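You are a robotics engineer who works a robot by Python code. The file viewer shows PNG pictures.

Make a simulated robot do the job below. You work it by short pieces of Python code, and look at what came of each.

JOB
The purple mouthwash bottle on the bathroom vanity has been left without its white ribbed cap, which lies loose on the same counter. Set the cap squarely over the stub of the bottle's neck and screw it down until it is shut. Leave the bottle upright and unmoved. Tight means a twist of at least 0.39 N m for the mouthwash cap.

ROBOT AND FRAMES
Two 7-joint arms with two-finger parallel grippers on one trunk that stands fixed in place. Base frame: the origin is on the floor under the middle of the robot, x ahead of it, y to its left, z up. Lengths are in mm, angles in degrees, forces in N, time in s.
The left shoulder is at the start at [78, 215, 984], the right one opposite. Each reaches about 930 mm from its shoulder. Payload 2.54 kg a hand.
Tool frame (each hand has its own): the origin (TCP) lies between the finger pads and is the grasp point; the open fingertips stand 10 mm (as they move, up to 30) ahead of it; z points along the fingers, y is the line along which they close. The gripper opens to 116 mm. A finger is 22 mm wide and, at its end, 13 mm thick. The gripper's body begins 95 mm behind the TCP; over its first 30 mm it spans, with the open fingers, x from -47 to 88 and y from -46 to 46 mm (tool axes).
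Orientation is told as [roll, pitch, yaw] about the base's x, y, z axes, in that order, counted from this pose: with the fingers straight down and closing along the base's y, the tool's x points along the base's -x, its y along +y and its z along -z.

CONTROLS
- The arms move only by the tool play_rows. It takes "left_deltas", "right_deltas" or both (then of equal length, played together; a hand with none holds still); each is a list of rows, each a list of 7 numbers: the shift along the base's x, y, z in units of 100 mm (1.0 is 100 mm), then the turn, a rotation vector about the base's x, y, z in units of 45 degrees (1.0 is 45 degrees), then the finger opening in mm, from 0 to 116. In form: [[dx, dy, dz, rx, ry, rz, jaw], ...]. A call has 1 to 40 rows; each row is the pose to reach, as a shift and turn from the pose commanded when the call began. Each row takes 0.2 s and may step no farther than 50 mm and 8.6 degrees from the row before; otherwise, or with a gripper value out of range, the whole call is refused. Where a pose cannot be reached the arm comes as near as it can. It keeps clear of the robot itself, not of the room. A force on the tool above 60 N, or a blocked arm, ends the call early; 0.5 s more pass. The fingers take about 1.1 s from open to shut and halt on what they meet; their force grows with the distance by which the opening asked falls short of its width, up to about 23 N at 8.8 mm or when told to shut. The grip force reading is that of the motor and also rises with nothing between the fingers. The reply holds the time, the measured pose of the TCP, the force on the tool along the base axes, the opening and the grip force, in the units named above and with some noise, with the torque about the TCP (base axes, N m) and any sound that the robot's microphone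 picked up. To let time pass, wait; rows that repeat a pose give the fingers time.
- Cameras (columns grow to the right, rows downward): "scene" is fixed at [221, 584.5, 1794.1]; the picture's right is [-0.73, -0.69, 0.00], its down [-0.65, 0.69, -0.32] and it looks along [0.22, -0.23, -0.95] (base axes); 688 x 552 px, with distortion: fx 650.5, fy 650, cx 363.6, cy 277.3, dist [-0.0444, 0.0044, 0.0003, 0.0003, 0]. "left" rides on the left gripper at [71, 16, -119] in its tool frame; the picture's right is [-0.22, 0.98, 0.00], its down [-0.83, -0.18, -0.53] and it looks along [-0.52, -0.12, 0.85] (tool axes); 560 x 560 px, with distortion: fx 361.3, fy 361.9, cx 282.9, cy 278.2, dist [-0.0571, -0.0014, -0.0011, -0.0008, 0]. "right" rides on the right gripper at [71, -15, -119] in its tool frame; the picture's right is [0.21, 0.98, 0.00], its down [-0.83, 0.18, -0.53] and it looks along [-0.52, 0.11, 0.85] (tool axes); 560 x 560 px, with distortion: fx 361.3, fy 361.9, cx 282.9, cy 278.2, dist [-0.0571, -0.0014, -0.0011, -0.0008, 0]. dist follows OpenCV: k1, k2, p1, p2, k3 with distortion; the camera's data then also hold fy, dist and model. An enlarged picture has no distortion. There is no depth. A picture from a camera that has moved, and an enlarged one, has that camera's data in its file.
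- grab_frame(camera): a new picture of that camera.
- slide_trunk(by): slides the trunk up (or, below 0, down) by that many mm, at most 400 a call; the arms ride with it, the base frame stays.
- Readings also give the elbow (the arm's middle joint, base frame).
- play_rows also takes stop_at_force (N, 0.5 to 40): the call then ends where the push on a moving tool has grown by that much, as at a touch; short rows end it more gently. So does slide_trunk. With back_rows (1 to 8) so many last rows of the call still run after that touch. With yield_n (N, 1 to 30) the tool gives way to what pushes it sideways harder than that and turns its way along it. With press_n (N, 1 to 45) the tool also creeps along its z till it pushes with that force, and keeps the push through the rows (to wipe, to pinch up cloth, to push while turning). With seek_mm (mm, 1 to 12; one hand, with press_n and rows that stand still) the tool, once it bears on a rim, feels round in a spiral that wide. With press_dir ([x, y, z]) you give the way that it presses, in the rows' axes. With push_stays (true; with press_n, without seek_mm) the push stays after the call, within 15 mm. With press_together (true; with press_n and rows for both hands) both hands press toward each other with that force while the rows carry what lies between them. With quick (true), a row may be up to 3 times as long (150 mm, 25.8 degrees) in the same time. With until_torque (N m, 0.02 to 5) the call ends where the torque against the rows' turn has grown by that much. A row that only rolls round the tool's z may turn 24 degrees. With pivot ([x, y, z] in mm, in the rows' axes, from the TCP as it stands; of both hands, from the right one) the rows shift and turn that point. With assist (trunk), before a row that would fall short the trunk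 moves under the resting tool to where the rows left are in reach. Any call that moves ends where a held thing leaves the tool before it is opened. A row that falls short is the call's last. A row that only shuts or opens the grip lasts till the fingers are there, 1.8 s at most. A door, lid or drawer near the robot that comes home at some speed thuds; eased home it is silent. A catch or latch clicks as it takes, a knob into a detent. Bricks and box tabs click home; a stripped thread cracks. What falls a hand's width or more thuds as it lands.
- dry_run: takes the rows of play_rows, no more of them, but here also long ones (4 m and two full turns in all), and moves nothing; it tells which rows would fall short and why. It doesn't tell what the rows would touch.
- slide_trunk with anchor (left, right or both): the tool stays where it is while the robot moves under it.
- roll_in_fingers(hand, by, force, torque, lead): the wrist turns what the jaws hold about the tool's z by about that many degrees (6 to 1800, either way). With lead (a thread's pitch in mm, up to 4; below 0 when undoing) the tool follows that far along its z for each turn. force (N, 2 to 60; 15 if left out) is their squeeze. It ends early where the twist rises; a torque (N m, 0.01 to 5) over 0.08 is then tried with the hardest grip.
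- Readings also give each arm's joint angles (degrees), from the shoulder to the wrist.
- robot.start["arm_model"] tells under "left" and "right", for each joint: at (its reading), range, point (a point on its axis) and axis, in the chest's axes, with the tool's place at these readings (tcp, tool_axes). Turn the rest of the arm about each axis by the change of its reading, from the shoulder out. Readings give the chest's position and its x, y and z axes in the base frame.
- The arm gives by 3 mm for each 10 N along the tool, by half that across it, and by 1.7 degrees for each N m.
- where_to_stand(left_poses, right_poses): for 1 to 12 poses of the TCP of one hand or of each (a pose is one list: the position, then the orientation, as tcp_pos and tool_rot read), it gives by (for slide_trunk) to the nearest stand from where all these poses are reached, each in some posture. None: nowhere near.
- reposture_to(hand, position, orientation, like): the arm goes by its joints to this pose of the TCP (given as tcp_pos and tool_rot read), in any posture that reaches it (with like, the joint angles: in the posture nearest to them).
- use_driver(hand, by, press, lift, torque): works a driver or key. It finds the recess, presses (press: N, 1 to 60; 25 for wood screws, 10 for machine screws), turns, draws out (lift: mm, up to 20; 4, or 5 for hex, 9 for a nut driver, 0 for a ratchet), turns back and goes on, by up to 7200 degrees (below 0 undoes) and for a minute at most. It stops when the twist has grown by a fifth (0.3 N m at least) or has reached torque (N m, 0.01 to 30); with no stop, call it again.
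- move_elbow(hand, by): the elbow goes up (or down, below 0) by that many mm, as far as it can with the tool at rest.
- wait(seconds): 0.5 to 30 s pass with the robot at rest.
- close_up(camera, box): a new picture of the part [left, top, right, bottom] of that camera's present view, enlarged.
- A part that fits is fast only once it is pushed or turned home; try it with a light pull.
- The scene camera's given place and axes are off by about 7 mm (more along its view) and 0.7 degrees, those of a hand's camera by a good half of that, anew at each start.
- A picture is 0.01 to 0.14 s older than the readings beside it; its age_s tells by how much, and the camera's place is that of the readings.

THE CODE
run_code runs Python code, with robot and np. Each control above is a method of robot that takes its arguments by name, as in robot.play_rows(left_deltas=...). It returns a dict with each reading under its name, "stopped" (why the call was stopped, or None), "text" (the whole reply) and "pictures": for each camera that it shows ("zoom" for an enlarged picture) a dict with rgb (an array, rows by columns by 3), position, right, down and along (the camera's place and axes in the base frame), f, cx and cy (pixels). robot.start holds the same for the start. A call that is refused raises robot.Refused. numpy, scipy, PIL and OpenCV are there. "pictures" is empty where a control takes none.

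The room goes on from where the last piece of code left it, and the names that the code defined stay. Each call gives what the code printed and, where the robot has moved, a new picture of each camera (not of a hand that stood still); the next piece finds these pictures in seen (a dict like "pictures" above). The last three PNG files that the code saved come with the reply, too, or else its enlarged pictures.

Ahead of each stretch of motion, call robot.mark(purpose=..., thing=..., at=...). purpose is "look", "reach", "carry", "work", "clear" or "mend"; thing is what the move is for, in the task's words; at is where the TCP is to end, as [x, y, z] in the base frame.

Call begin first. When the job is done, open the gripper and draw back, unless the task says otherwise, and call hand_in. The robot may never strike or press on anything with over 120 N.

Request:
begin()

```text
The code runs in /workdir/runs/start0.
time: 0.0
left_tcp_pos: [280.1, 295.6, 1124.2]
left_tool_rot: [0.0, -0.1, 0.1]
left_wrist_force: [0.5, 0.4, -0.8]
left_wrist_torque: [0.03, 0.01, -0.03]
left_gripper_width: 115.8
left_finger_force: 0.0
left_joint angles: [13.1, 127.4, 36.0, 108.9, -32.7, 114.3, -139.2]
left_elbow: [44.3, 484.7, 1202.2]
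right_tcp_pos: [401.6, 63.7, 1124.0]
right_tool_rot: [-0.1, 0.0, 0.0]
right_wrist_force: [1.0, -0.1, 0.2]
right_wrist_torque: [0.02, 0.0, 0.0]
right_gripper_width: 116.1
right_finger_force: 0.1
right_joint angles: [128.1, 6.4, -73.9, 75.9, 125.5, -115.2, 83.2]
right_elbow: [351.1, -234.9, 1204.6]
trunk travel left (down, up): [-220.0, 69.0]
chest position: [48.4, 0.3, 983.5]
chest axes: [[1.0, 0.0004, 0.0], [-0.0004, 1.0, 0.0], [0.0, 0.0, 1.0]]
at 0 s; pictures: scene, right, left
```

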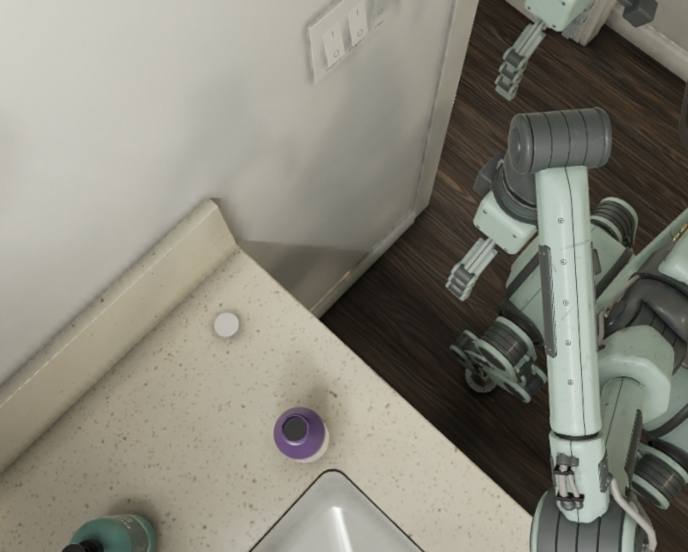

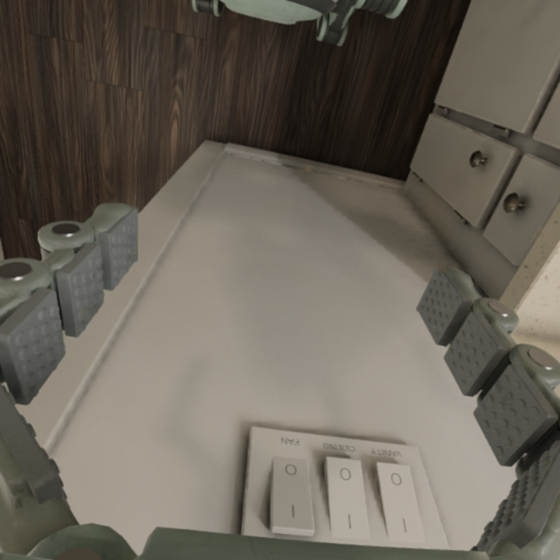

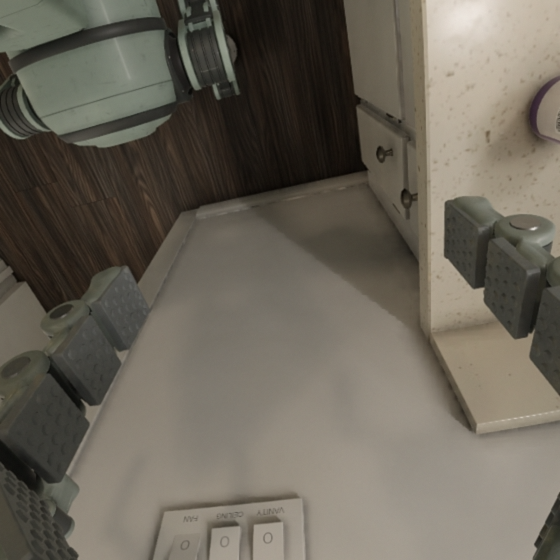

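```python
import json
S=robot.start
print(S.keys())
for k,v in S['pictures'].items():
    print(k,{a:b for a,b in v.items() if a!='rgb'})
print(S['arm_model'])
from PIL import Image
z1=robot.close_up(camera='scene',box=[250,385,350,485])
print({a:b for a,b in z1['pictures']['zoom'].items() if a!='rgb'})
z2=robot.close_up(camera='scene',box=[177,275,277,375])
z3=robot.close_up(camera='left',box=[440,50,560,170])
```

```text
dict_keys(['stopped', 'text', 'time', 'left_tcp_pos', 'left_tool_rot', 'left_wrist_force', 'left_wrist_torque', 'left_gripper_width', 'left_finger_force', 'left_joint angles', 'left_elbow', 'right_tcp_pos', 'right_tool_rot', 'right_wrist_force', 'right_wrist_torque', 'right_gripper_width', 'right_finger_force', 'right_joint angles', 'right_elbow', 'trunk travel left (down, up)', 'chest position', 'chest axes', 'pictures', 'arm_model'])
scene {'position': array([ 221. ,  584.5, 1794.1]), 'right': array([-0.728 , -0.6856,  0.    ]), 'down': array([-0.6501,  0.6903, -0.3176]), 'along': array([ 0.2177, -0.2312, -0.9482]), 'f': 650.5, 'cx': 363.6, 'cy': 277.3, 'fy': 650.0, 'dist': array([-0.0444,  0.0044,  0.0003,  0.0003,  0.    ]), 'model': 'radial', 'age_s': 0.073}
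right {'position': array([ 330.6,   47.1, 1242.7]), 'right': array([-0.2159,  0.9764,  0.0017]), 'down': array([0.8259, 0.1818, 0.5337]), 'along': array([ 0.5208,  0.1167, -0.8456]), 'f': 361.3, 'cx': 282.9, 'cy': 278.2, 'fy': 361.9, 'dist': array([-0.0571, -0.0014, -0.0011, -0.0008,  0.    ]), 'model': 'radial', 'age_s': 0.037}
left {'position': array([ 208.3,  311.7, 1242.9]), 'right': array([ 2.140e-01,  9.768e-01, -7.000e-04]), 'down': array([ 0.8261, -0.1806,  0.5338]), 'along': array([ 0.5213, -0.1149, -0.8456]), 'f': 361.3, 'cx': 282.9, 'cy': 278.2, 'fy': 361.9, 'dist': array([-0.0571, -0.0014, -0.0011, -0.0008,  0.    ]), 'model': 'radial', 'age_s': 0.019}
{'left': {'at': [13.09, 127.43, 36.01, 108.89, -32.72, 114.31, -139.18], 'range': [[-66.0, 170.0], [-23.0, 147.0], [-147.0, 147.0], [2.0, 144.0], [-164.0, 164.0], [-115.0, 115.0], [-172.0, 172.0]], 'point': [[30.0, 150.6, 0.0], [30.0, 215.0, 0.0], [15.6, 298.4, 62.2], [-4.5, 485.8, 219.9], [72.4, 433.8, 280.1], [231.9, 296.2, 375.4], [231.9, 296.1, 320.4]], 'axis': [[0.0, -1.0, 0.0], [0.974, 0.0, 0.2265], [0.1376, -0.7941, -0.592], [0.7182, 0.4916, -0.4925], [-0.69, 0.5952, -0.412], [0.6532, 0.7572, 0.0], [-0.0003, 0.0002, 1.0]], 'slides': [False, False, False, False, False, False, False], 'tcp': [231.9, 296.1, 140.4], 'tool_axes': [[-1.0, -0.0007, -0.0003], [-0.0007, 1.0, -0.0002], [0.0003, -0.0002, -1.0]]}, 'right': {'at': [128.06, 6.43, -73.87, 75.89, 125.45, -115.17, 83.18], 'range': [[-66.0, 170.0], [-23.0, 147.0], [-147.0, 147.0], [2.0, 144.0], [-164.0, 164.0], [-115.0, 115.0], [-172.0, 172.0]], 'point': [[30.0, -150.6, 0.0], [30.0, -215.0, 0.0], [112.2, -226.8, 64.3], [302.1, -235.1, 220.1], [329.3, -144.2, 276.9], [354.0, 63.5, 375.4], [354.0, 63.6, 320.4]], 'axis': [[0.0, -1.0, 0.0], [0.6165, 0.0, -0.7874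], [0.7824, -0.112, 0.6126], [-0.6167, -0.276, 0.7372], [0.1068, 0.8985, 0.4258], [0.993, -0.118, -0.0002], [-0.0001, 0.0006, -1.0]], 'slides': [False, False, False, False, False, False, False], 'tcp': [354.0, 63.7, 140.4], 'tool_axes': [[-1.0, -0.0009, 0.0001], [-0.0009, 1.0, 0.0006], [-0.0001, 0.0006, -1.0]]}}
{'position': array([ 221. ,  584.5, 1794.1]), 'right': array([-0.728 , -0.6856,  0.    ]), 'down': array([-0.6501,  0.6903, -0.3176]), 'along': array([ 0.2177, -0.2312, -0.9482]), 'f': 3524.1, 'cx': 690.4, 'cy': -584.4, 'age_s': 0.073}
at 0 s; pictures: 002_zoom.png, 003_zoom.png, 004_zoom.png
```

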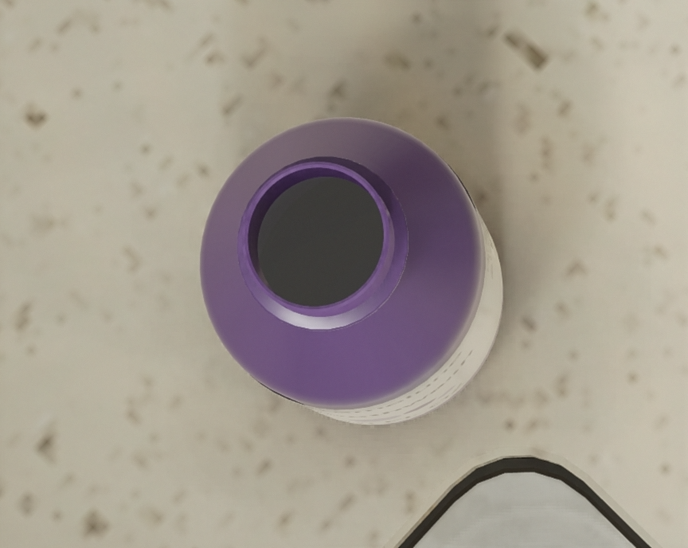

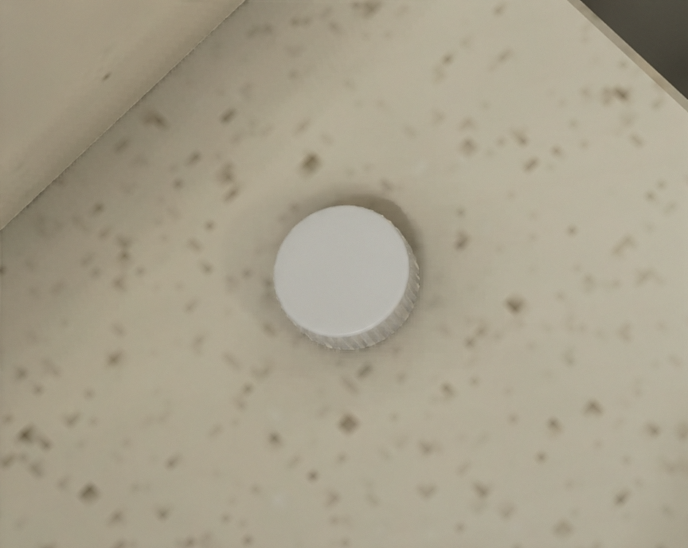

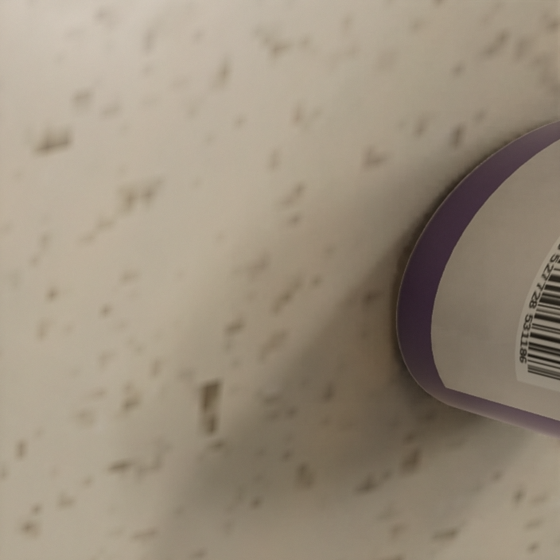

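```python
import cv2
from scipy.spatial.transform import Rotation as Rot
from scipy.optimize import least_squares
np.set_printoptions(precision=2,suppress=True,linewidth=150)
def Kd(p):
    K=np.array([[p['f'],0,p['cx']],[0,p.get('fy',p['f']),p['cy']],[0,0,1.]])
    return K,np.array(p.get('dist',np.zeros(5)),float)
def Rc(p): return np.array([p['right'],p['down'],p['along']]).T
def ray(p,uv):
    K,d=Kd(p)
    n=cv2.undistortPoints(np.array(uv,float).reshape(-1,1,2),K,d).reshape(2)
    v=Rc(p)@np.array([n[0],n[1],1]); return v/np.linalg.norm(v)
def onz(p,uv,z):
    v=ray(p,uv); o=np.array(p['position']); return o+v*(z-o[2])/v[2]
def proj(p,X):
    K,d=Kd(p); X=np.atleast_2d(np.array(X,float))
    Xc=(X-np.array(p['position']))@Rc(p)
    uv,_=cv2.projectPoints(Xc,np.zeros(3),np.zeros(3),K,d); return uv.reshape(-1,2)
def tri(*obs):
    A=np.zeros((3,3));b=np.zeros(3)
    for p,uv in obs:
        v=ray(p,uv);M=np.eye(3)-np.outer(v,v);A+=M;b+=M@np.array(p['position'])
    X=np.linalg.solve(A,b)
    return X,[np.linalg.norm(np.cross(X-np.array(p['position']),ray(p,uv))) for p,uv in obs]
P0=S['pictures']
print(tri((P0['scene'],(240,249)),(P0['left'],(431,338))))
print(tri((P0['scene'],(211,198)),(P0['left'],(476,431))))
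za=robot.close_up(camera='scene',box=[180,180,340,340])['pictures']['zoom']
zb=robot.close_up(camera='left',box=[400,290,560,450])['pictures']['zoom']
zc=robot.close_up(camera='scene',box=[260,330,400,470])['pictures']['zoom']
zd=robot.close_up(camera='left',box=[400,30,560,220])['pictures']['zoom']
Image.fromarray(za['rgb']).save('a.png');Image.fromarray(zb['rgb']).save('b.png')
def side(*ims):
    h=max(i.shape[0] for i in ims)
    return np.hstack([np.pad(i,((0,h-i.shape[0]),(0,0),(0,0))) for i in ims])
Image.fromarray(side(zc['rgb'],zd['rgb'])).save('c.png')
print(zc['rgb'].shape,zd['rgb'].shape)
```

```text
(array([614.98, 451.48, 833.73]), [np.float64(1.8598389286116752), np.float64(1.8598389286115662)])
(array([632.81, 452.56, 986.72]), [np.float64(6.086875591829191), np.float64(6.08687559182923)])
(548, 688, 3) (560, 560, 3)
at 0 s; pictures: a.png, b.png, c.png
```

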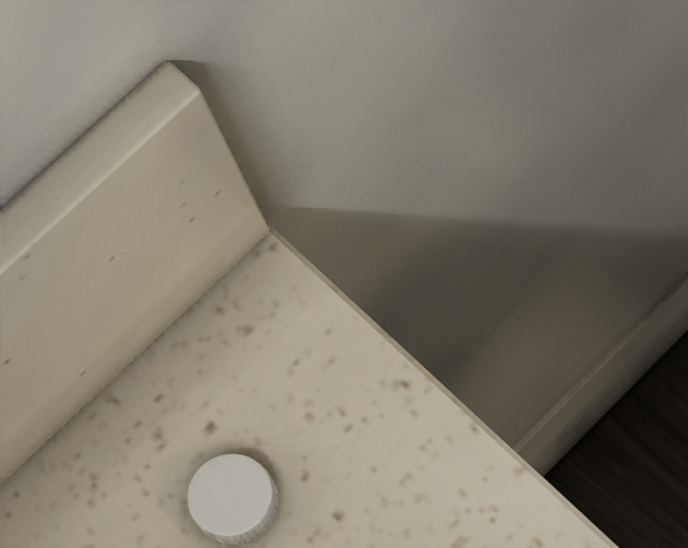

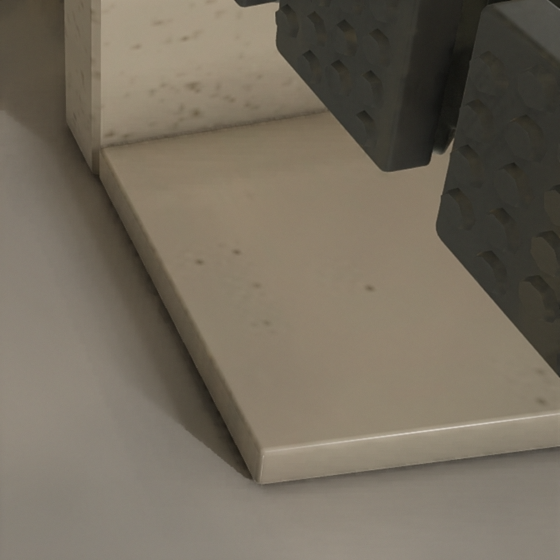

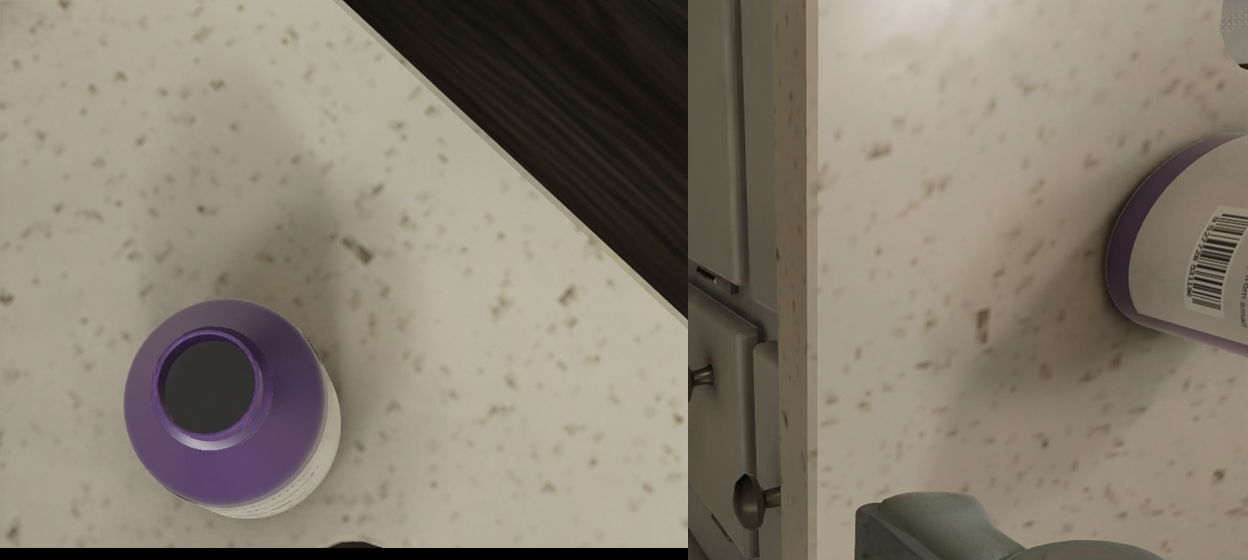

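```python
print(tri((za,(270,232)),(zb,(103,148))))
print(tri((za,(198,90)),(zb,(261,449))))
print(tri((za,(168,62)),(zb,(260,484))))
print(tri((za,(111,259)),(zb,(370,288))))
print(tri((zc,(357,250)),(zd,(983-688,325))))
print(tri((zc,(568,295)),(zd,(879-688,151))))
Z1=z1['pictures']['zoom'];Z2=z2['pictures']['zoom'];Z3=z3['pictures']['zoom']
for z in (840,850,860,870,880):
    print(z,'cap',onz(Z2,(342,271),z),np.linalg.norm(onz(Z2,(275,271),z)-onz(Z2,(409,271),z)))
for z in (1000,1020,1040,1060,1080):
    print(z,'neck',onz(Z1,(320,240),z),np.linalg.norm(onz(Z1,(243,240),z)-onz(Z1,(396,240),z)))
for z in (840,850,860):
    print(z,[onz(Z3,uv,z) for uv in [(397,310),(412,245),(450,190),(500,147),(410,375),(430,398)]])
    print(onz(Z1,(504,300),z),onz(Z1,(375,425),z))
for uv in [(335,470),(420,550),(250,550),(110,540),(530,515),(0,470),(430,205),(460,295),(507,95)]:
    print(uv,onz(P0['scene'],uv,850))
```

```text
(array([620.34, 453.5 , 822.07]), [np.float64(6.087901079072251), np.float64(6.0879010790723465)])
(array([619.05, 453.72, 985.39]), [np.float64(4.781992457624399), np.float64(4.781992457624391)])
(array([635.95, 453.71, 987.85]), [np.float64(4.343802592644949), np.float64(4.343802592644882)])
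(array([616.7 , 521.38, 926.09]), [np.float64(5.766517820266474), np.float64(5.76651782026624)])
(array([340.21, 515.62, 830.27]), [np.float64(10.181179492695954), np.float64(10.181179492696067)])
(array([269.41, 472.22, 834.59]), [np.float64(10.783813035153894), np.float64(10.783813035153917)])
840 cap [539.38 549.12 840.  ] 37.125944153168085
850 cap [536.05 549.49 850.  ] 36.73682410125358
860 cap [532.71 549.86 860.  ] 36.347704049338994
870 cap [529.37 550.23 870.  ] 35.95858399742449
880 cap [526.04 550.6  880.  ] 35.569463945509824
1000 neck [ 331.39  586.32 1000.  ] 33.71811169555529
1020 neck [ 328.61  586.27 1020.  ] 32.8688959369467
1040 neck [ 325.83  586.23 1040.  ] 32.01968017833804
1060 neck [ 323.05  586.18 1060.  ] 31.17046441972949
1080 neck [ 320.27  586.14 1080.  ] 30.32124866112079
840 [array([313.66, 556.11, 840.  ]), array([299.12, 557.41, 840.  ]), array([288.59, 564.4 , 840.  ]), array([281.64, 574.38, 840.  ]), array([330.36, 561.72, 840.  ]), array([337.29, 567.62, 840.  ])]
[307.38 564.36 840.  ] [309.74 610.1  840.  ]
850 [array([311.05, 550.04, 850.  ]), array([296.87, 551.31, 850.  ]), array([286.6 , 558.13, 850.  ]), array([279.82, 567.86, 850.  ]), array([327.33, 555.51, 850.  ]), array([334.09, 561.27, 850.  ])]
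[306.47 564.57 850.  ] [308.81 609.83 850.  ]
860 [array([308.43, 543.98, 860.  ]), array([294.62, 545.22, 860.  ]), array([284.61, 551.85, 860.  ]), array([278.  , 561.34, 860.  ]), array([324.3, 549.3, 860. ]), array([330.89, 554.91, 860.  ])]
[305.57 564.78 860.  ] [307.88 609.56 860.  ]
(335, 470) [272.06 588.57 850.  ]
(420, 550) [115.7  585.18 850.  ]
(250, 550) [282.79 743.08 850.  ]
(110, 540) [430.43 867.1  850.  ]
(530, 515) [ 35.09 448.48 850.  ]
(0, 470) [615.23 916.68 850.  ]
(430, 205) [444.1  193.43 850.  ]
(460, 295) [311.78 274.61 850.  ]
(507, 95) [484.59 -50.95 850.  ]
at 0 s; pictures: none, as the robot has not moved
```

```python
R0=np.diag([-1.,1,-1])
def Rtool(rpy): return Rot.from_euler('xyz',rpy,degrees=True).as_matrix()@R0
def rpy_of(R): return Rot.from_matrix(R@R0.T).as_euler('xyz',degrees=True)
def side_R(az,tilt):
    z=np.array([np.cos(np.radians(az))*np.cos(np.radians(tilt)),np.sin(np.radians(az))*np.cos(np.radians(tilt)),-np.sin(np.radians(tilt))])
    x=np.array([0,0,1.])-z*z[2];x/=np.linalg.norm(x)
    return np.array([x,np.cross(z,x),z]).T
print(rpy_of(side_R(90,10)), Rot.from_matrix(side_R(90,10)@R0.T).as_rotvec(degrees=True))
def line_rows(p0,Ra,p1,Rb,j0,j1,n):
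    rv=Rot.from_matrix(Rb@Ra.T).as_rotvec(degrees=True)
    out=[]
    for i in range(1,n+1):
        s=i/n
        out.append([*((np.array(p1)-p0)*s/100),*(rv*s/45),j0+(j1-j0)*s])
    return [[float(x) for x in r] for r in out]
pL=np.array(S['left_tcp_pos']);pR=np.array(S['right_tcp_pos'])
r=robot.dry_run(left_deltas=line_rows(pL,R0,[530,550,850],Rtool([0,0,80]),116,60,14))
print(r)
for az,tilt in [(90,0),(90,10),(80,10),(80,20),(100,10)]:
    r=robot.dry_run(right_deltas=line_rows(pR,R0,[320,590,920],side_R(az,tilt),116,116,24))
    print(az,tilt,r['text'])
    print(robot.where_to_stand(right_poses=[[320,590,920,*rpy_of(side_R(az,tilt))]],left_poses=[[320,590,1040,0,0,90]])['text'])
```

```text
[  0.  80. -90.] [ 61.86  61.86 -73.72]
{'stopped': None, 'text': 'every row is in reach', 'every row is in reach': '', 'pictures': {}}
90 0 right hand would fall short: row 21, 22, 23, 24 (row 21: joint 2 at its end (1 is at the shoulder); short by 15.0 mm and 3.0 degrees; no clear posture reaches the last pose from here; with assist the robot looks for a place from which the rows are in reach)
solution.py:74: UserWarning: Gimbal lock detected. Setting third angle to zero since it is not possible to uniquely determine all angles.
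by: None
90 10 right hand would fall short: row 20, 21, 22, 23, 24 (row 20: joint 2 at its end (1 is at the shoulder); short by 5.0 mm and 1.0 degrees; no clear posture reaches the last pose from here; with assist the robot looks for a place from which the rows are in reach)
by: None
80 10 right hand would fall short: row 20, 21, 22, 23, 24 (row 20: joint 2, 7 at its end (1 is at the shoulder); short by 17.0 mm and 4.0 degrees; no clear posture reaches the last pose from here; with assist the robot looks for a place from which the rows are in reach)
by: None
80 20 right hand would fall short: row 20, 21, 22, 23, 24 (row 20: joint 2, 7 at its end (1 is at the shoulder); short by 24.0 mm and 5.0 degrees; no clear posture reaches the last pose from here; with assist the robot looks for a place from which the rows are in reach)
by: None
100 10 right hand would fall short: row 20, 21, 22, 23, 24 (row 20: joint 2 at its end (1 is at the shoulder); short by 20.0 mm and 4.0 degrees; no clear posture reaches the last pose from here; with assist the robot looks for a place from which the rows are in reach)
by: None
at 0 s; pictures: scene
```

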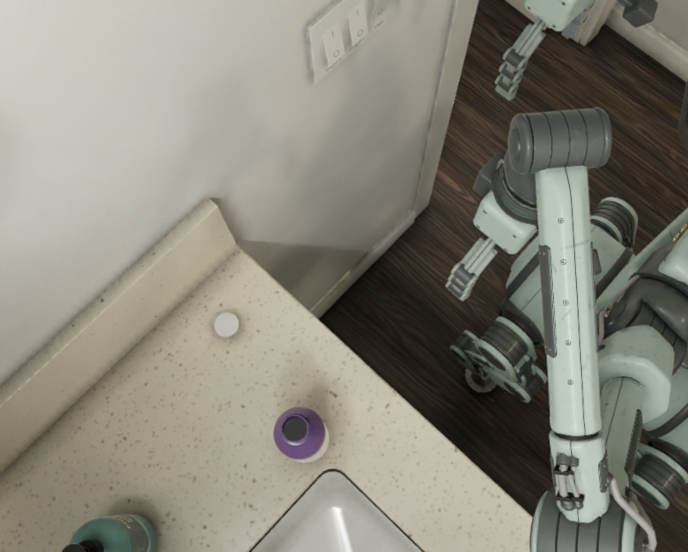

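```python
AM=S['arm_model']
CH=np.array(S['chest position'])
def fk(hand,q,ch=None):
    m=AM[hand]; ch=CH if ch is None else np.array(ch)
    R=np.eye(3);t=np.zeros(3);pts=[]
    for i in range(7):
        p=np.array(m['point'][i]);a=np.array(m['axis'][i]);a=a/np.linalg.norm(a)
        pts.append(R@p+t+ch)
        Ri=Rot.from_rotvec(a*np.radians(q[i]-m['at'][i])).as_matrix()
        t=t+R@(p-Ri@p);R=R@Ri
    return R@np.array(m['tcp'])+t+ch,R@np.array(m['tool_axes']).T,np.array(pts)
from scipy.optimize import minimize
rng=np.random.default_rng(0)
b=AM['right']['range']
res=[]
for k in range(20):
    q0=[rng.uniform(*x) for x in b]
    def c(q):
        p,R,_=fk('right',q); return np.hypot(p[0]-318,p[1]-590)+0.01*max(0,abs(p[2]-930)-60)**2
    o=minimize(c,q0,bounds=b); res.append((o.fun,o.x))
res.sort(key=lambda x:x[0])
for f,q in res[:6]:
    p,R,pts=fk('right',q);print(round(f,1),q,p,R[:,2],pts[3],pts[5])
for y in (480,500,510,520,530,550):
    print(y,robot.where_to_stand(right_poses=[[320,y,930,*rpy_of(side_R(90,5))]])['text'])
```

```text
75.9 [  64.82  -23.    -90.     74.72   -0.06   -3.37 -135.71] [323.23 514.34 868.38] [-0.07  1.    0.03] [362.87 -59.53 849.77] [339.41 280.03 860.78]
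75.9 [  64.82  -23.    -90.     74.72   -0.04   -3.37 -140.78] [323.23 514.34 868.38] [-0.07  1.    0.03] [362.87 -59.53 849.75] [339.41 280.03 860.77]
75.9 [ 64.83 -23.   -90.01  74.72   0.05  -3.37 106.53] [323.23 514.34 868.39] [-0.07  1.    0.03] [362.88 -59.53 849.79] [339.41 280.02 860.79]
75.9 [ 64.82 -23.   -90.    74.72   0.07  -3.37 117.54] [323.23 514.34 868.38] [-0.07  1.    0.03] [362.87 -59.53 849.77] [339.41 280.03 860.78]
75.9 [ 64.83 -23.   -90.01  74.72  -0.01  -3.37 147.05] [323.23 514.34 868.38] [-0.07  1.    0.03] [362.87 -59.53 849.77] [339.41 280.03 860.78]
75.9 [ 64.83 -23.   -90.37  74.63 164.     3.22 -88.37] [323.23 514.33 868.38] [-0.07  1.    0.04] [362.82 -59.53 849.65] [339.05 280.07 858.51]
480 by: 0.0
500 by: 0.0
510 by: 0.0
520 by: None
530 by: None
550 by: None
at 0 s; pictures: scene
```

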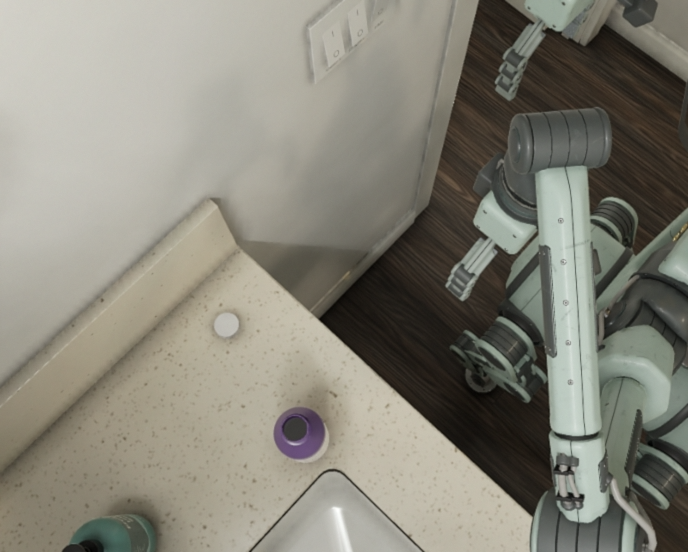

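```python
def ease(n,a=0.25):
    t=np.arange(1,n+1)/n
    v=1/(1-a)
    return np.where(t<a,v*t*t/(2*a),np.where(t>1-a,1-v*(1-t)**2/(2*a),v*(t-a/2)))
def rows_to(dp,dyaw,j0,j1,n,a=0.25):
    return [[float(x) for x in (*(np.array(dp)*s/100),0,0,dyaw*s/45,j0+(j1-j0)*s)] for s in ease(n,a)]
LOG=[]
def show(r):
    LOG.append(r)
    print('\n'.join(l for l in r['text'].split('\n') if not l.startswith('right_') and not l.startswith('chest axes')))
    print('stopped:',r['stopped'])
tgt=np.array([450,470,1030.])
rows=rows_to(tgt-pL,85,116,80,14)
print(robot.dry_run(left_deltas=rows)['text'])
robot.mark(purpose='reach',thing='white ribbed cap',at=[530,550,848])
r1=robot.play_rows(left_deltas=rows);show(r1)
```

```text
every row is in reach
time: 3.2
left_tcp_pos: [449.9, 470.9, 1031.7]
left_tool_rot: [0.0, -0.2, 84.9]
left_wrist_force: [0.3, 0.1, -0.8]
left_wrist_torque: [-0.02, 0.0, 0.0]
left_gripper_width: 81.6
left_finger_force: 0.1
left_joint angles: [-3.3, 133.2, 7.5, 86.1, -47.2, 94.8, -92.8]
left_elbow: [112.8, 467.5, 1219.8]
left joints allow a turn about the tool's z of: [90.0, -270.0]
trunk travel left (down, up): [-220.0, 69.0]
chest position: [48.5, 0.6, 984.6]
stopped: None
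at 3 s; pictures: scene, left
```

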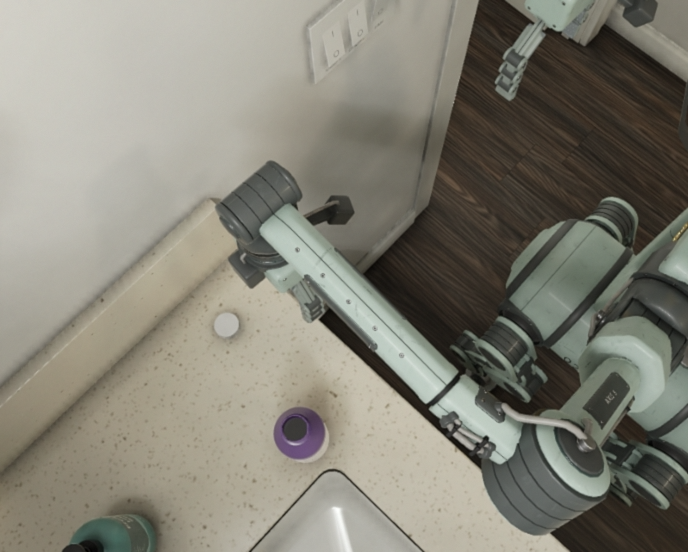

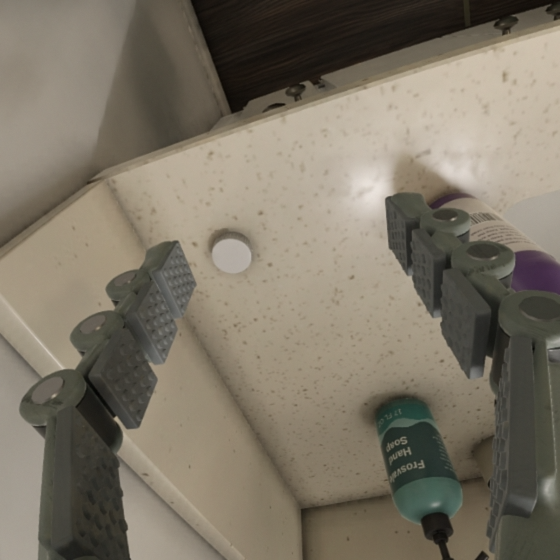

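```python
L1=seen['left'];SC1=seen['scene']
def zoom(cam,box): return robot.close_up(camera=cam,box=[int(b) for b in box])['pictures']['zoom']
L1cap=zoom('left',[185,205,279,299])
L1w=zoom('left',[70,120,290,340])
L1b=zoom('left',[340,70,560,290])
s1=zoom('scene',[190,145,390,345])
Image.fromarray(side(L1cap['rgb'],L1w['rgb'])).save('a.png');Image.fromarray(L1b['rgb']).save('b.png');Image.fromarray(s1['rgb']).save('c.png')
print(L1['position'],proj(s1,L1['position']),proj(s1,r1['left_tcp_pos']),proj(s1,np.array(r1['left_tcp_pos'])+[0,0,120]),proj(s1,np.array(r1['left_tcp_pos'])+[0,0,235]))
```

```text
[ 427.2  401.3 1149.9] [[483.46 220.52]] [[348.8  395.58]] [[316.1  302.48]] [[272.65 178.76]]
at 3 s; pictures: a.png, b.png, c.png
```

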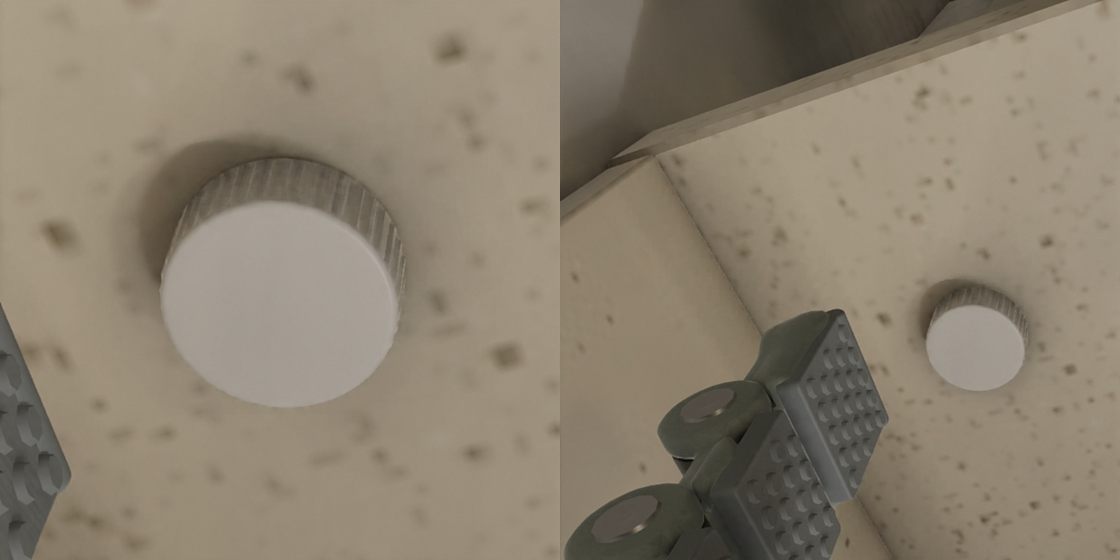

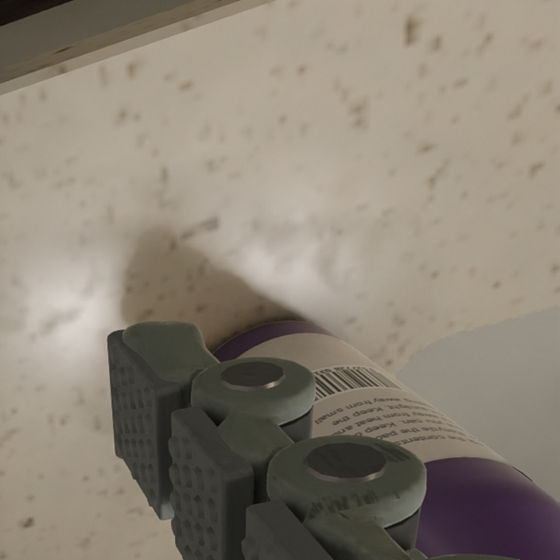

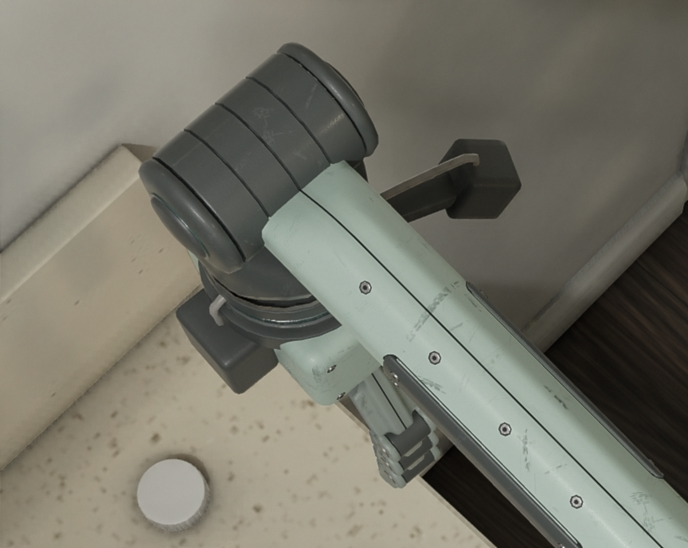

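```python
def ortho(p,z,x0,x1,y0,y1,res=0.5):
    xs=np.arange(x0,x1,res);ys=np.arange(y0,y1,res)
    X,Y=np.meshgrid(xs,ys)
    Pw=np.stack([X.ravel(),Y.ravel(),np.full(X.size,z)],1)
    uv=fproj(p,Pw).reshape(X.shape+(2,)).astype(np.float32)
    return cv2.remap(p['rgb'],uv[...,0],uv[...,1],cv2.INTER_CUBIC,borderValue=0)
def fproj(p,X):
    K,d=Kd(p);Xc=(np.atleast_2d(X)-np.array(p['position']))@Rc(p)
    x=Xc[:,0]/Xc[:,2];y=Xc[:,1]/Xc[:,2];r2=x*x+y*y
    k=1+d[0]*r2+d[1]*r2*r2
    u=K[0,0]*(x*k+2*d[2]*x*y+d[3]*(r2+2*x*x))+K[0,2]
    v=K[1,1]*(y*k+d[2]*(r2+2*y*y)+2*d[3]*x*y)+K[1,2]
    bad=(Xc[:,2]<=0)|(r2>2.5);u[bad]=-1e4
    return np.stack([u,v],1)
def hp(im):
    g=np.log(im.astype(np.float32).mean(2)+5)
    return cv2.GaussianBlur(g,(0,0),1.5)-cv2.GaussianBlur(g,(0,0),8)
def okmask(im):
    f=im.astype(float);return (f[...,0]>110)&(f[...,0]-f[...,2]>14)&(f[...,1]>f[...,2]+6)
def match(pa,pb,z=832,box=(200,620,455,760),T=36,Sr=56,thr=0.7,step=40):
    A=ortho(pa,z,*box);B=ortho(pb,z,*box);a=hp(A);b=hp(B)
    ma=cv2.blur(okmask(A).astype(np.float32),(2*T+16,2*T+16));mb=cv2.blur(okmask(B).astype(np.float32),(2*T+16,2*T+16))
    b=np.pad(b,Sr);out=[]
    for i in range(T,a.shape[0]-T,step):
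        for j in range(T,a.shape[1]-T,step):
            if ma[i,j]<0.985: continue
            m=cv2.matchTemplate(b[i-T:i+T+2*Sr,j-T:j+T+2*Sr],a[i-T:i+T,j-T:j+T],cv2.TM_CCOEFF_NORMED)
            _,mx,_,(u,v)=cv2.minMaxLoc(m)
            if mx<thr or min(u,v)<1 or max(u,v)>=2*Sr: continue
            du=u-Sr+0.5*(m[v,u-1]-m[v,u+1])/(m[v,u-1]-2*mx+m[v,u+1]);dv=v-Sr+0.5*(m[v-1,u]-m[v+1,u])/(m[v-1,u]-2*mx+m[v+1,u])
            ii,jj=int(i+dv),int(j+du)
            if not(0<=ii<a.shape[0] and 0<=jj<a.shape[1]) or mb[ii,jj]<0.985: continue
            Xa=[box[0]+j*.5,box[2]+i*.5,z];Xb=[box[0]+(j+du)*.5,box[2]+(i+dv)*.5,z]
            out.append((fproj(pa,np.array(Xa))[0],fproj(pb,np.array(Xb))[0],mx,Xa,du*.5,dv*.5))
    return out
M={}
for nm,(a,b_) in dict(L1_L0=(L1,P0['left']),L1b_zd=(L1b,zd),L1_S=(L1,P0['scene']),L1_za=(L1w,za),L1_zc=(L1b,zc)).items():
    M[nm]=match(a,b_);m=M[nm]
    print(nm,len(m))
    for x in m[::max(1,len(m)//6)]: print('  ',x[3],round(x[2],2),round(x[4],1),round(x[5],1),tri((a,x[0]),(b_,x[1])))
```

```text
L1_L0 19
   [258.0, 473.0, 832] 0.98 -3.9 8.4 (array([255.24, 477.54, 830.51]), [np.float64(4.305375536432004), np.float64(4.305375536431906)])
   [318.0, 473.0, 832] 0.95 -3.9 8.2 (array([315.52, 477.69, 829.67]), [np.float64(4.266257022505668), np.float64(4.266257022505809)])
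   [558.0, 473.0, 832] 0.92 -5.6 7.3 (array([558.66, 478.39, 826.4 ]), [np.float64(4.44542332720108), np.float64(4.445423327201336)])
   [278.0, 493.0, 832] 0.95 -3.9 8.4 (array([275.19, 497.83, 829.89]), [np.float64(4.225474802687415), np.float64(4.2254748026873274)])
   [338.0, 493.0, 832] 0.89 -4.0 8.1 (array([335.62, 498.06, 828.95]), [np.float64(4.184476703208319), np.float64(4.184476703208235)])
   [258.0, 513.0, 832] 0.93 -3.9 8.4 (array([255.02, 517.95, 829.9 ]), [np.float64(4.107217982200287), np.float64(4.1072179822003765)])
   [418.0, 573.0, 832] 0.71 -4.9 7.5 (array([417.03, 581.64, 823.65]), [np.float64(3.692930365682831), np.float64(3.692930365682718)])
L1b_zd 12
   [298.0, 473.0, 832] 0.97 -3.4 8.4 (array([295.72, 477.45, 830.72]), [np.float64(4.265508555864761), np.float64(4.265508555864774)])
   [338.0, 473.0, 832] 0.95 -3.5 8.2 (array([335.9 , 477.55, 830.21]), [np.float64(4.252852872980509), np.float64(4.252852872980513)])
   [258.0, 493.0, 832] 0.89 -3.4 8.5 (array([255.49, 497.52, 830.88]), [np.float64(4.1978510749773426), np.float64(4.197851074977168)])
   [298.0, 493.0, 832] 0.88 -3.4 8.3 (array([295.63, 497.63, 830.31]), [np.float64(4.1434488959558395), np.float64(4.14344889595602)])
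   [338.0, 493.0, 832] 0.87 -3.5 8.2 (array([335.87, 497.77, 829.77]), [np.float64(4.1332268183194945), np.float64(4.133226818319705)])
   [378.0, 493.0, 832] 0.89 -3.1 8.4 (array([376.32, 497.76, 830.19]), [np.float64(4.246888173052075), np.float64(4.246888173052066)])
L1_S 138
   [258.0, 473.0, 832] 0.98 18.6 5.2 (array([272.03, 474.4 , 851.62]), [np.float64(6.848345610772147), np.float64(6.848345610772129)])
   [378.0, 493.0, 832] 0.75 16.6 5.1 (array([385.99, 494.22, 846.37]), [np.float64(7.858659585727947), np.float64(7.858659585727973)])
   [418.0, 553.0, 832] 0.93 15.7 3.8 (array([424.99, 553.71, 839.01]), [np.float64(7.738939055983246), np.float64(7.738939055983291)])
   [538.0, 613.0, 832] 0.95 13.7 3.1 (array([545.85, 616.23, 829.21]), [np.float64(6.441276091870758), np.float64(6.441276091870769)])
   [378.0, 673.0, 832] 0.88 15.8 2.4 (array([385.56, 671.64, 838.58]), [np.float64(7.536098243938166), np.float64(7.536098243938185)])
   [378.0, 713.0, 832] 0.95 15.7 1.9 (array([385.52, 711.2 , 838.17]), [np.float64(7.475181278262111), np.float64(7.4751812782619975)])
L1_za 12
   [478.0, 473.0, 832] 0.97 14.4 5.0 (array([485.  , 475.76, 832.33]), [np.float64(7.390628604028883), np.float64(7.390628604028853)])
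   [518.0, 473.0, 832] 0.95 13.7 5.1 (array([527.9 , 476.45, 821.85]), [np.float64(6.732679601026658), np.float64(6.732679601026742)])
   [558.0, 473.0, 832] 0.97 13.1 5.0 (array([571.87, 476.95, 813.25]), [np.float64(5.6982997008783185), np.float64(5.698299700878088)])
   [478.0, 493.0, 832] 0.84 14.7 4.0 (array([484.85, 495.17, 833.89]), [np.float64(7.403324963886517), np.float64(7.403324963886447)])
   [518.0, 493.0, 832] 0.97 13.6 4.8 (array([527.3 , 496.59, 823.73]), [np.float64(6.667046532324678), np.float64(6.667046532324626)])
   [558.0, 493.0, 832] 0.96 13.0 4.8 (array([570.44, 497.29, 816.86]), [np.float64(5.7409447410377155), np.float64(5.740944741037507)])
L1_zc 14
   [298.0, 473.0, 832] 0.96 17.4 5.0 (array([309.71, 474.35, 851.2 ]), [np.float64(6.910267285515797), np.float64(6.910267285515744)])
   [338.0, 473.0, 832] 0.95 16.6 5.0 (array([347.58, 474.45, 850.28]), [np.float64(7.150628037725708), np.float64(7.150628037725667)])
   [238.0, 493.0, 832] 0.8 14.4 -19.8 (array([253.73, 480.49, 862.85]), [np.float64(4.410314628712267), np.float64(4.410314628712314)])
   [278.0, 493.0, 832] 0.95 17.7 4.7 (array([290.32, 493.56, 849.66]), [np.float64(6.966822700109525), np.float64(6.966822700109298)])
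   [318.0, 493.0, 832] 0.94 16.9 4.4 (array([328.35, 493.49, 849.22]), [np.float64(7.051902399943277), np.float64(7.051902399943301)])
   [358.0, 493.0, 832] 0.8 16.4 4.8 (array([366.57, 493.96, 847.37]), [np.float64(7.511883729120944), np.float64(7.511883729121003)])
   [338.0, 513.0, 832] 0.75 16.9 4.4 (array([347.38, 513.18, 846.92]), [np.float64(7.517665231502262), np.float64(7.517665231502341)])
at 3 s; pictures: none, as the robot has not moved
```

```python
def corr(p,x6):
    R=Rc(p);q=dict(p);R2=R@Rot.from_rotvec(np.radians(x6[3:6])).as_matrix()
    q['position']=np.array(p['position'])+R@x6[:3];q['right'],q['down'],q['along']=R2.T
    return q
def norm_pts(p,uv):
    K,d=Kd(p);n=cv2.undistortPoints(np.array(uv,float).reshape(-1,1,2),K,d).reshape(-1,2)
    return np.c_[n,np.ones(len(n))]
def onzs(p,uv,z):
    v=norm_pts(p,uv)@Rc(p).T;o=np.array(p['position']);return o+v*((z-o[2])/v[:,2])[:,None]
PAIRS=[]
def addpair(ka,a,kb,b_,m):
    if len(m)<3: return
    d=np.array([[x[4],x[5]] for x in m]);ok=np.linalg.norm(d-np.median(d,0),axis=1)<7
    PAIRS.append((ka,a,kb,b_,np.array([x[0] for x in m])[ok],np.array([x[1] for x in m])[ok]))
addpair('L1',L1,'L0',P0['left'],M['L1_L0']);addpair('L1',L1b,'L0',zd,M['L1b_zd']);addpair('L1',L1,'S',P0['scene'],M['L1_S']);addpair('L1',L1w,'S',za,M['L1_za']);addpair('L1',L1b,'S',zc,M['L1_zc'])
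for p in (L1,L1b,L1w,L1cap,P0['left'],zd,zb): print(p['position'],np.array(p['along'])*100,np.array(p['right'])*100)
def BA(extra=None,nx=0,x0=None):
    pics=[]
    for P in PAIRS:
        for k,p in (P[0:2],P[2:4]):
            if k!='S' and id(p) not in pics: pics.append(id(p))
    def cam(x,k,p):
        if k=='S': return corr(p,x[6:12])
        i=13+nx+6*pics.index(id(p));return corr(p,x[:6]+x[i:i+6])
    def f(x):
        r=[x[:3]/2.5,x[3:6]/0.3,x[6:9]/6,x[9:12]/0.5,(x[13+nx:].reshape(-1,6)/[.3,.3,.3,.06,.06,.06]).ravel()]
        for ka,a,kb,b_,ua,ub in PAIRS:
            r.append(((onzs(cam(x,ka,a),ua,x[12])-onzs(cam(x,kb,b_),ub,x[12]))[:,:2]/0.3).ravel())
        if extra: r.append(extra(x))
        return np.concatenate(r)
    x=np.zeros(13+nx+6*len(pics));x[12]=832
    if nx: x[13:13+nx]=x0
    o=least_squares(f,x,loss='soft_l1',f_scale=2)
    sd=np.sqrt(np.diag(np.linalg.inv(o.jac.T@o.jac)))
    print('left',o.x[:6],sd[:6]);print('scene',o.x[6:12],sd[6:12]);print('z',o.x[12],sd[12],'rms',np.sqrt(np.mean(o.fun**2)),'extra',o.x[13:13+nx],sd[13:13+nx])
    return o.x
X=BA()
print(tri((corr(L1cap,X[:6]),(280,303)),(corr(Z2,X[6:12]),(342,271))))
fa=zoom('left',[110,225,220,335]);fb=zoom('left',[360,180,470,290])
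Image.fromarray(side(fa['rgb'],fb['rgb'])).save('a.png')
```

```text
[ 427.2  401.3 1149.9] [ 16.05  51.07 -84.46] [-95.4   30.     0.02]
[ 427.2  401.3 1149.9] [ 16.05  51.07 -84.46] [-95.4   30.     0.02]
[ 427.2  401.3 1149.9] [ 16.05  51.07 -84.46] [-95.4   30.     0.02]
[ 427.2  401.3 1149.9] [ 16.05  51.07 -84.46] [-95.4   30.     0.02]
[ 208.3  311.7 1242.9] [ 52.13 -11.49 -84.56] [21.4  97.68 -0.07]
[ 208.3  311.7 1242.9] [ 52.13 -11.49 -84.56] [21.4  97.68 -0.07]
[ 208.3  311.7 1242.9] [ 52.13 -11.49 -84.56] [21.4  97.68 -0.07]
left [-0.53  3.29  4.72 -0.22  0.12  0.23] [1.12 2.04 3.03 0.05 0.15 0.23]
scene [  5.64  -0.64 -11.93  -0.53   0.3    0.19] [2.41 2.21 4.61 0.11 0.16 0.26]
z 833.9946639481677 4.1604194723361285 rms 0.3822294085186155 extra [] []
(array([524.12, 549.96, 849.04]), [np.float64(0.043060852743862094), np.float64(0.04306085274395605)])
at 3 s; pictures: a.png
```

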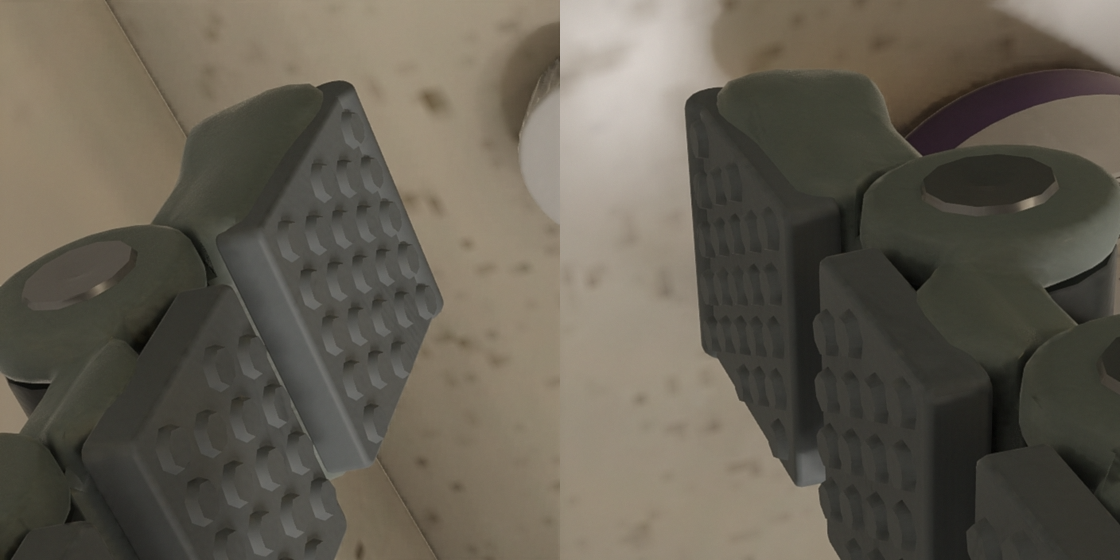

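```python
def toolcam(p,r):
    R=Rtool(r['left_tool_rot']);q=dict(p)
    q['position']=R.T@(np.array(p['position'])-r['left_tcp_pos']);q['right'],q['down'],q['along']=(R.T@Rc(p)).T
    return q
tc=toolcam(fa,r1);print(tc['position'],Rc(tc).T*100); tc0=toolcam(P0['left'],S);print(tc0['position'],Rc(tc0).T*100)
def ony(p,uv,y):
    v=ray(p,uv);o=np.array(p['position']);return o+v*(y-o[1])/v[1]
ca=[(352,84),(443,308),(262,232),(372,465)];cb=[(126,96),(143,350),(230,215),(237,485)]
for xx in (np.zeros(6),X[:6]):
    print('--')
    for ua,ub in zip(ca,cb):
        print(ony(corr(toolcam(fa,r1),xx),ua,-40.8),ony(corr(toolcam(fb,r1),xx),ub,40.8))
    print('open')
    for ua,ub in zip([(127,266),(148,308),(94,306),(122,351)],[(445,201),(445,256),(479,230),(474,289)]):
        print(ony(corr(tc0,xx),ua,-58),ony(corr(tc0,xx),ub,58))
print(tri((corr(L1w,X[:6]),(653-560,155)),(corr(za,X[6:12]),(270,232)),(corr(zb,X[:6]),(103,148))))
print(tri((corr(za,X[6:12]),(198,90)),(corr(zb,X[:6]),(261,449))))
print(tri((corr(za,X[6:12]),(168,62)),(corr(zb,X[:6]),(260,484))))
```

```text
[  70.93   16.42 -118.45] [[-21.4   97.69   0.05]
 [-82.69 -18.1  -53.24]
 [-52.   -11.45  84.64]]
[  71.56   16.23 -118.83] [[-21.57  97.64   0.11]
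 [-82.67 -18.2  -53.24]
 [-51.96 -11.58  84.65]]
--
[ 14.7  -40.8   17.66] [23.92 40.8  -3.38]
[ -8.07 -40.8   17.28] [ 4.24 40.8  -3.14]
[ 15.39 -40.8   -7.59] [ 25.77  40.8  -27.6 ]
[ -6.48 -40.8   -7.4 ] [  7.43  40.8  -26.82]
open
[ 16.41 -58.     1.02] [21.78 58.   -9.74]
[ -3.98 -58.     0.59] [  1.82  58.   -10.49]
[ 17.79 -58.   -26.79] [ 22.58  58.   -33.4 ]
[ -2.33 -58.   -26.65] [  3.29  58.   -33.05]
--
[ 10.5  -40.8   16.51] [15.52 40.8   5.19]
[-11.64 -40.8   15.92] [-5.43 40.8   5.56]
[ 11.36 -40.8   -8.26] [ 17.47  40.8  -20.16]
[ -9.89 -40.8   -8.26] [ -2.1   40.8  -19.27]
open
[ 12.03 -58.     0.9 ] [14.37 58.   -4.09]
[ -7.91 -58.     0.31] [-6.35 58.   -4.84]
[ 13.57 -58.   -26.46] [ 15.23  58.   -28.42]
[ -6.1  -58.   -26.47] [ -4.83  58.   -28.06]
(array([606.15, 450.12, 837.91]), [np.float64(0.5001659474423484), np.float64(0.5632727921988003), np.float64(0.22227489625236804)])
(array([607.61, 449.87, 993.54]), [np.float64(0.18705309517473268), np.float64(0.1870530951748892)])
(array([624.38, 449.87, 995.82]), [np.float64(0.07531144346808578), np.float64(0.0753114434680545)])
at 3 s; pictures: none, as the robot has not moved
```

```python
TC=dict(position=np.array([71.2,16.2,-118.8]),right=np.array([-.2148,.9766,0.0005]),down=np.array([-.8268,-.1815,-.5324]),along=np.array([-.5198,-.115,.8465]))
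def tcam(p): q=dict(p);q.update(TC);return q
def fing(x):
    hw,w,zt,zb_=x[13:17];r=[]
    for p,cs,sg in ((fa,ca,-1),(fb,cb,1)):
        Pt=np.array([[hw,sg*w,zt],[-hw,sg*w,zt],[hw,sg*w,zb_],[-hw,sg*w,zb_]])
        r.append(((fproj(corr(tcam(p),x[:6]),Pt)-np.array(cs))/6).ravel())
    r.append([(w-41.2)/0.6,(hw-10.7)/0.4])
    return np.concatenate(r)
X=BA(fing,4,[11,41,12,-12])
def LC(p): return corr(p,X[:6])
def SCc(p): return corr(p,X[6:12])
capt=tri((LC(L1cap),(280,303)),(SCc(Z2),(342,271)));print(capt)
def fitcirc(P):
    P=np.array(P)[:,:2];s=np.linalg.lstsq(np.c_[2*P,np.ones(len(P))],(P**2).sum(1),rcond=None)[0];return s[:2],np.sqrt(s[2]+s[0]**2+s[1]**2)
print(fitcirc(onzs(LC(L1cap),[(162,298),(270,200),(399,310),(287,406),(200,224),(360,235),(200,378),(370,376)],capt[0][2])))
print('splash',tri((LC(L1w),(653-560,155)),(SCc(za),(270,232)),(LC(zb),(103,148))),tri((SCc(za),(168,62)),(LC(zb),(260,484))))
def circ(c,r,z,n=120):
    t=np.linspace(0,2*np.pi,n);return np.c_[c[0]+r*np.cos(t),c[1]+r*np.sin(t),np.full(n,z)]
def draw(p,circs,im=None):
    im=(p['rgb'] if im is None else im).copy()
    for c in circs:
        for u,v in fproj(p,circ(*c)):
            if abs(u)<3000 and abs(v)<3000: cv2.circle(im,(int(round(u)),int(round(v))),1,(0,255,0),-1)
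    return im
c=capt[0]
Image.fromarray(side(draw(LC(L1cap),[(c,18.2,c[2]),(c,18.5,X[12])]),draw(SCc(Z2),[(c,18.2,c[2]),(c,18.5,X[12])]))).save('a.png')
Pb=np.vstack([onzs(LC(Z3),[(397,310),(412,245),(450,190),(500,147),(555,122),(410,375)],X[12]+1),onzs(LC(L1b),[(220,346),(250,327),(285,320),(315,324)],X[12]+1)])
cb_,rb=fitcirc(Pb);print('bottle base',cb_,rb)
for z in (980,1000,1020,1040): print(z,onz(SCc(Z1),(320,240),z))
```

```text
left [-1.72  3.55  5.37 -0.21  0.22  0.15] [0.33 2.08 3.24 0.05 0.11 0.15]
scene [  4.78  -0.82 -14.71  -0.52   0.3    0.07] [2.32 2.17 3.85 0.11 0.14 0.17]
z 832.0457289603182 3.90904534861661 rms 0.42841321856286035 extra [10.91 42.23 15.83 -7.37] [0.2  0.42 3.99 3.92]
(array([525.34, 550.96, 847.3 ]), [np.float64(0.02556217937097847), np.float64(0.025562179371049775)])
(array([525.69, 551.69]), np.float64(18.86748831353328))
splash (array([608.24, 450.78, 835.46]), [np.float64(0.3524178508735938), np.float64(0.5256359512969664), np.float64(0.22551084842264432)]) (array([626.77, 450.5 , 994.01]), [np.float64(0.16863154962011984), np.float64(0.16863154961999954)])
bottle base [318.81 588.71] 31.528245490942485
980 [322.01 588.51 980.  ]
1000 [ 319.42  588.4  1000.  ]
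1020 [ 316.84  588.29 1020.  ]
1040 [ 314.25  588.18 1040.  ]
at 3 s; pictures: a.png
```

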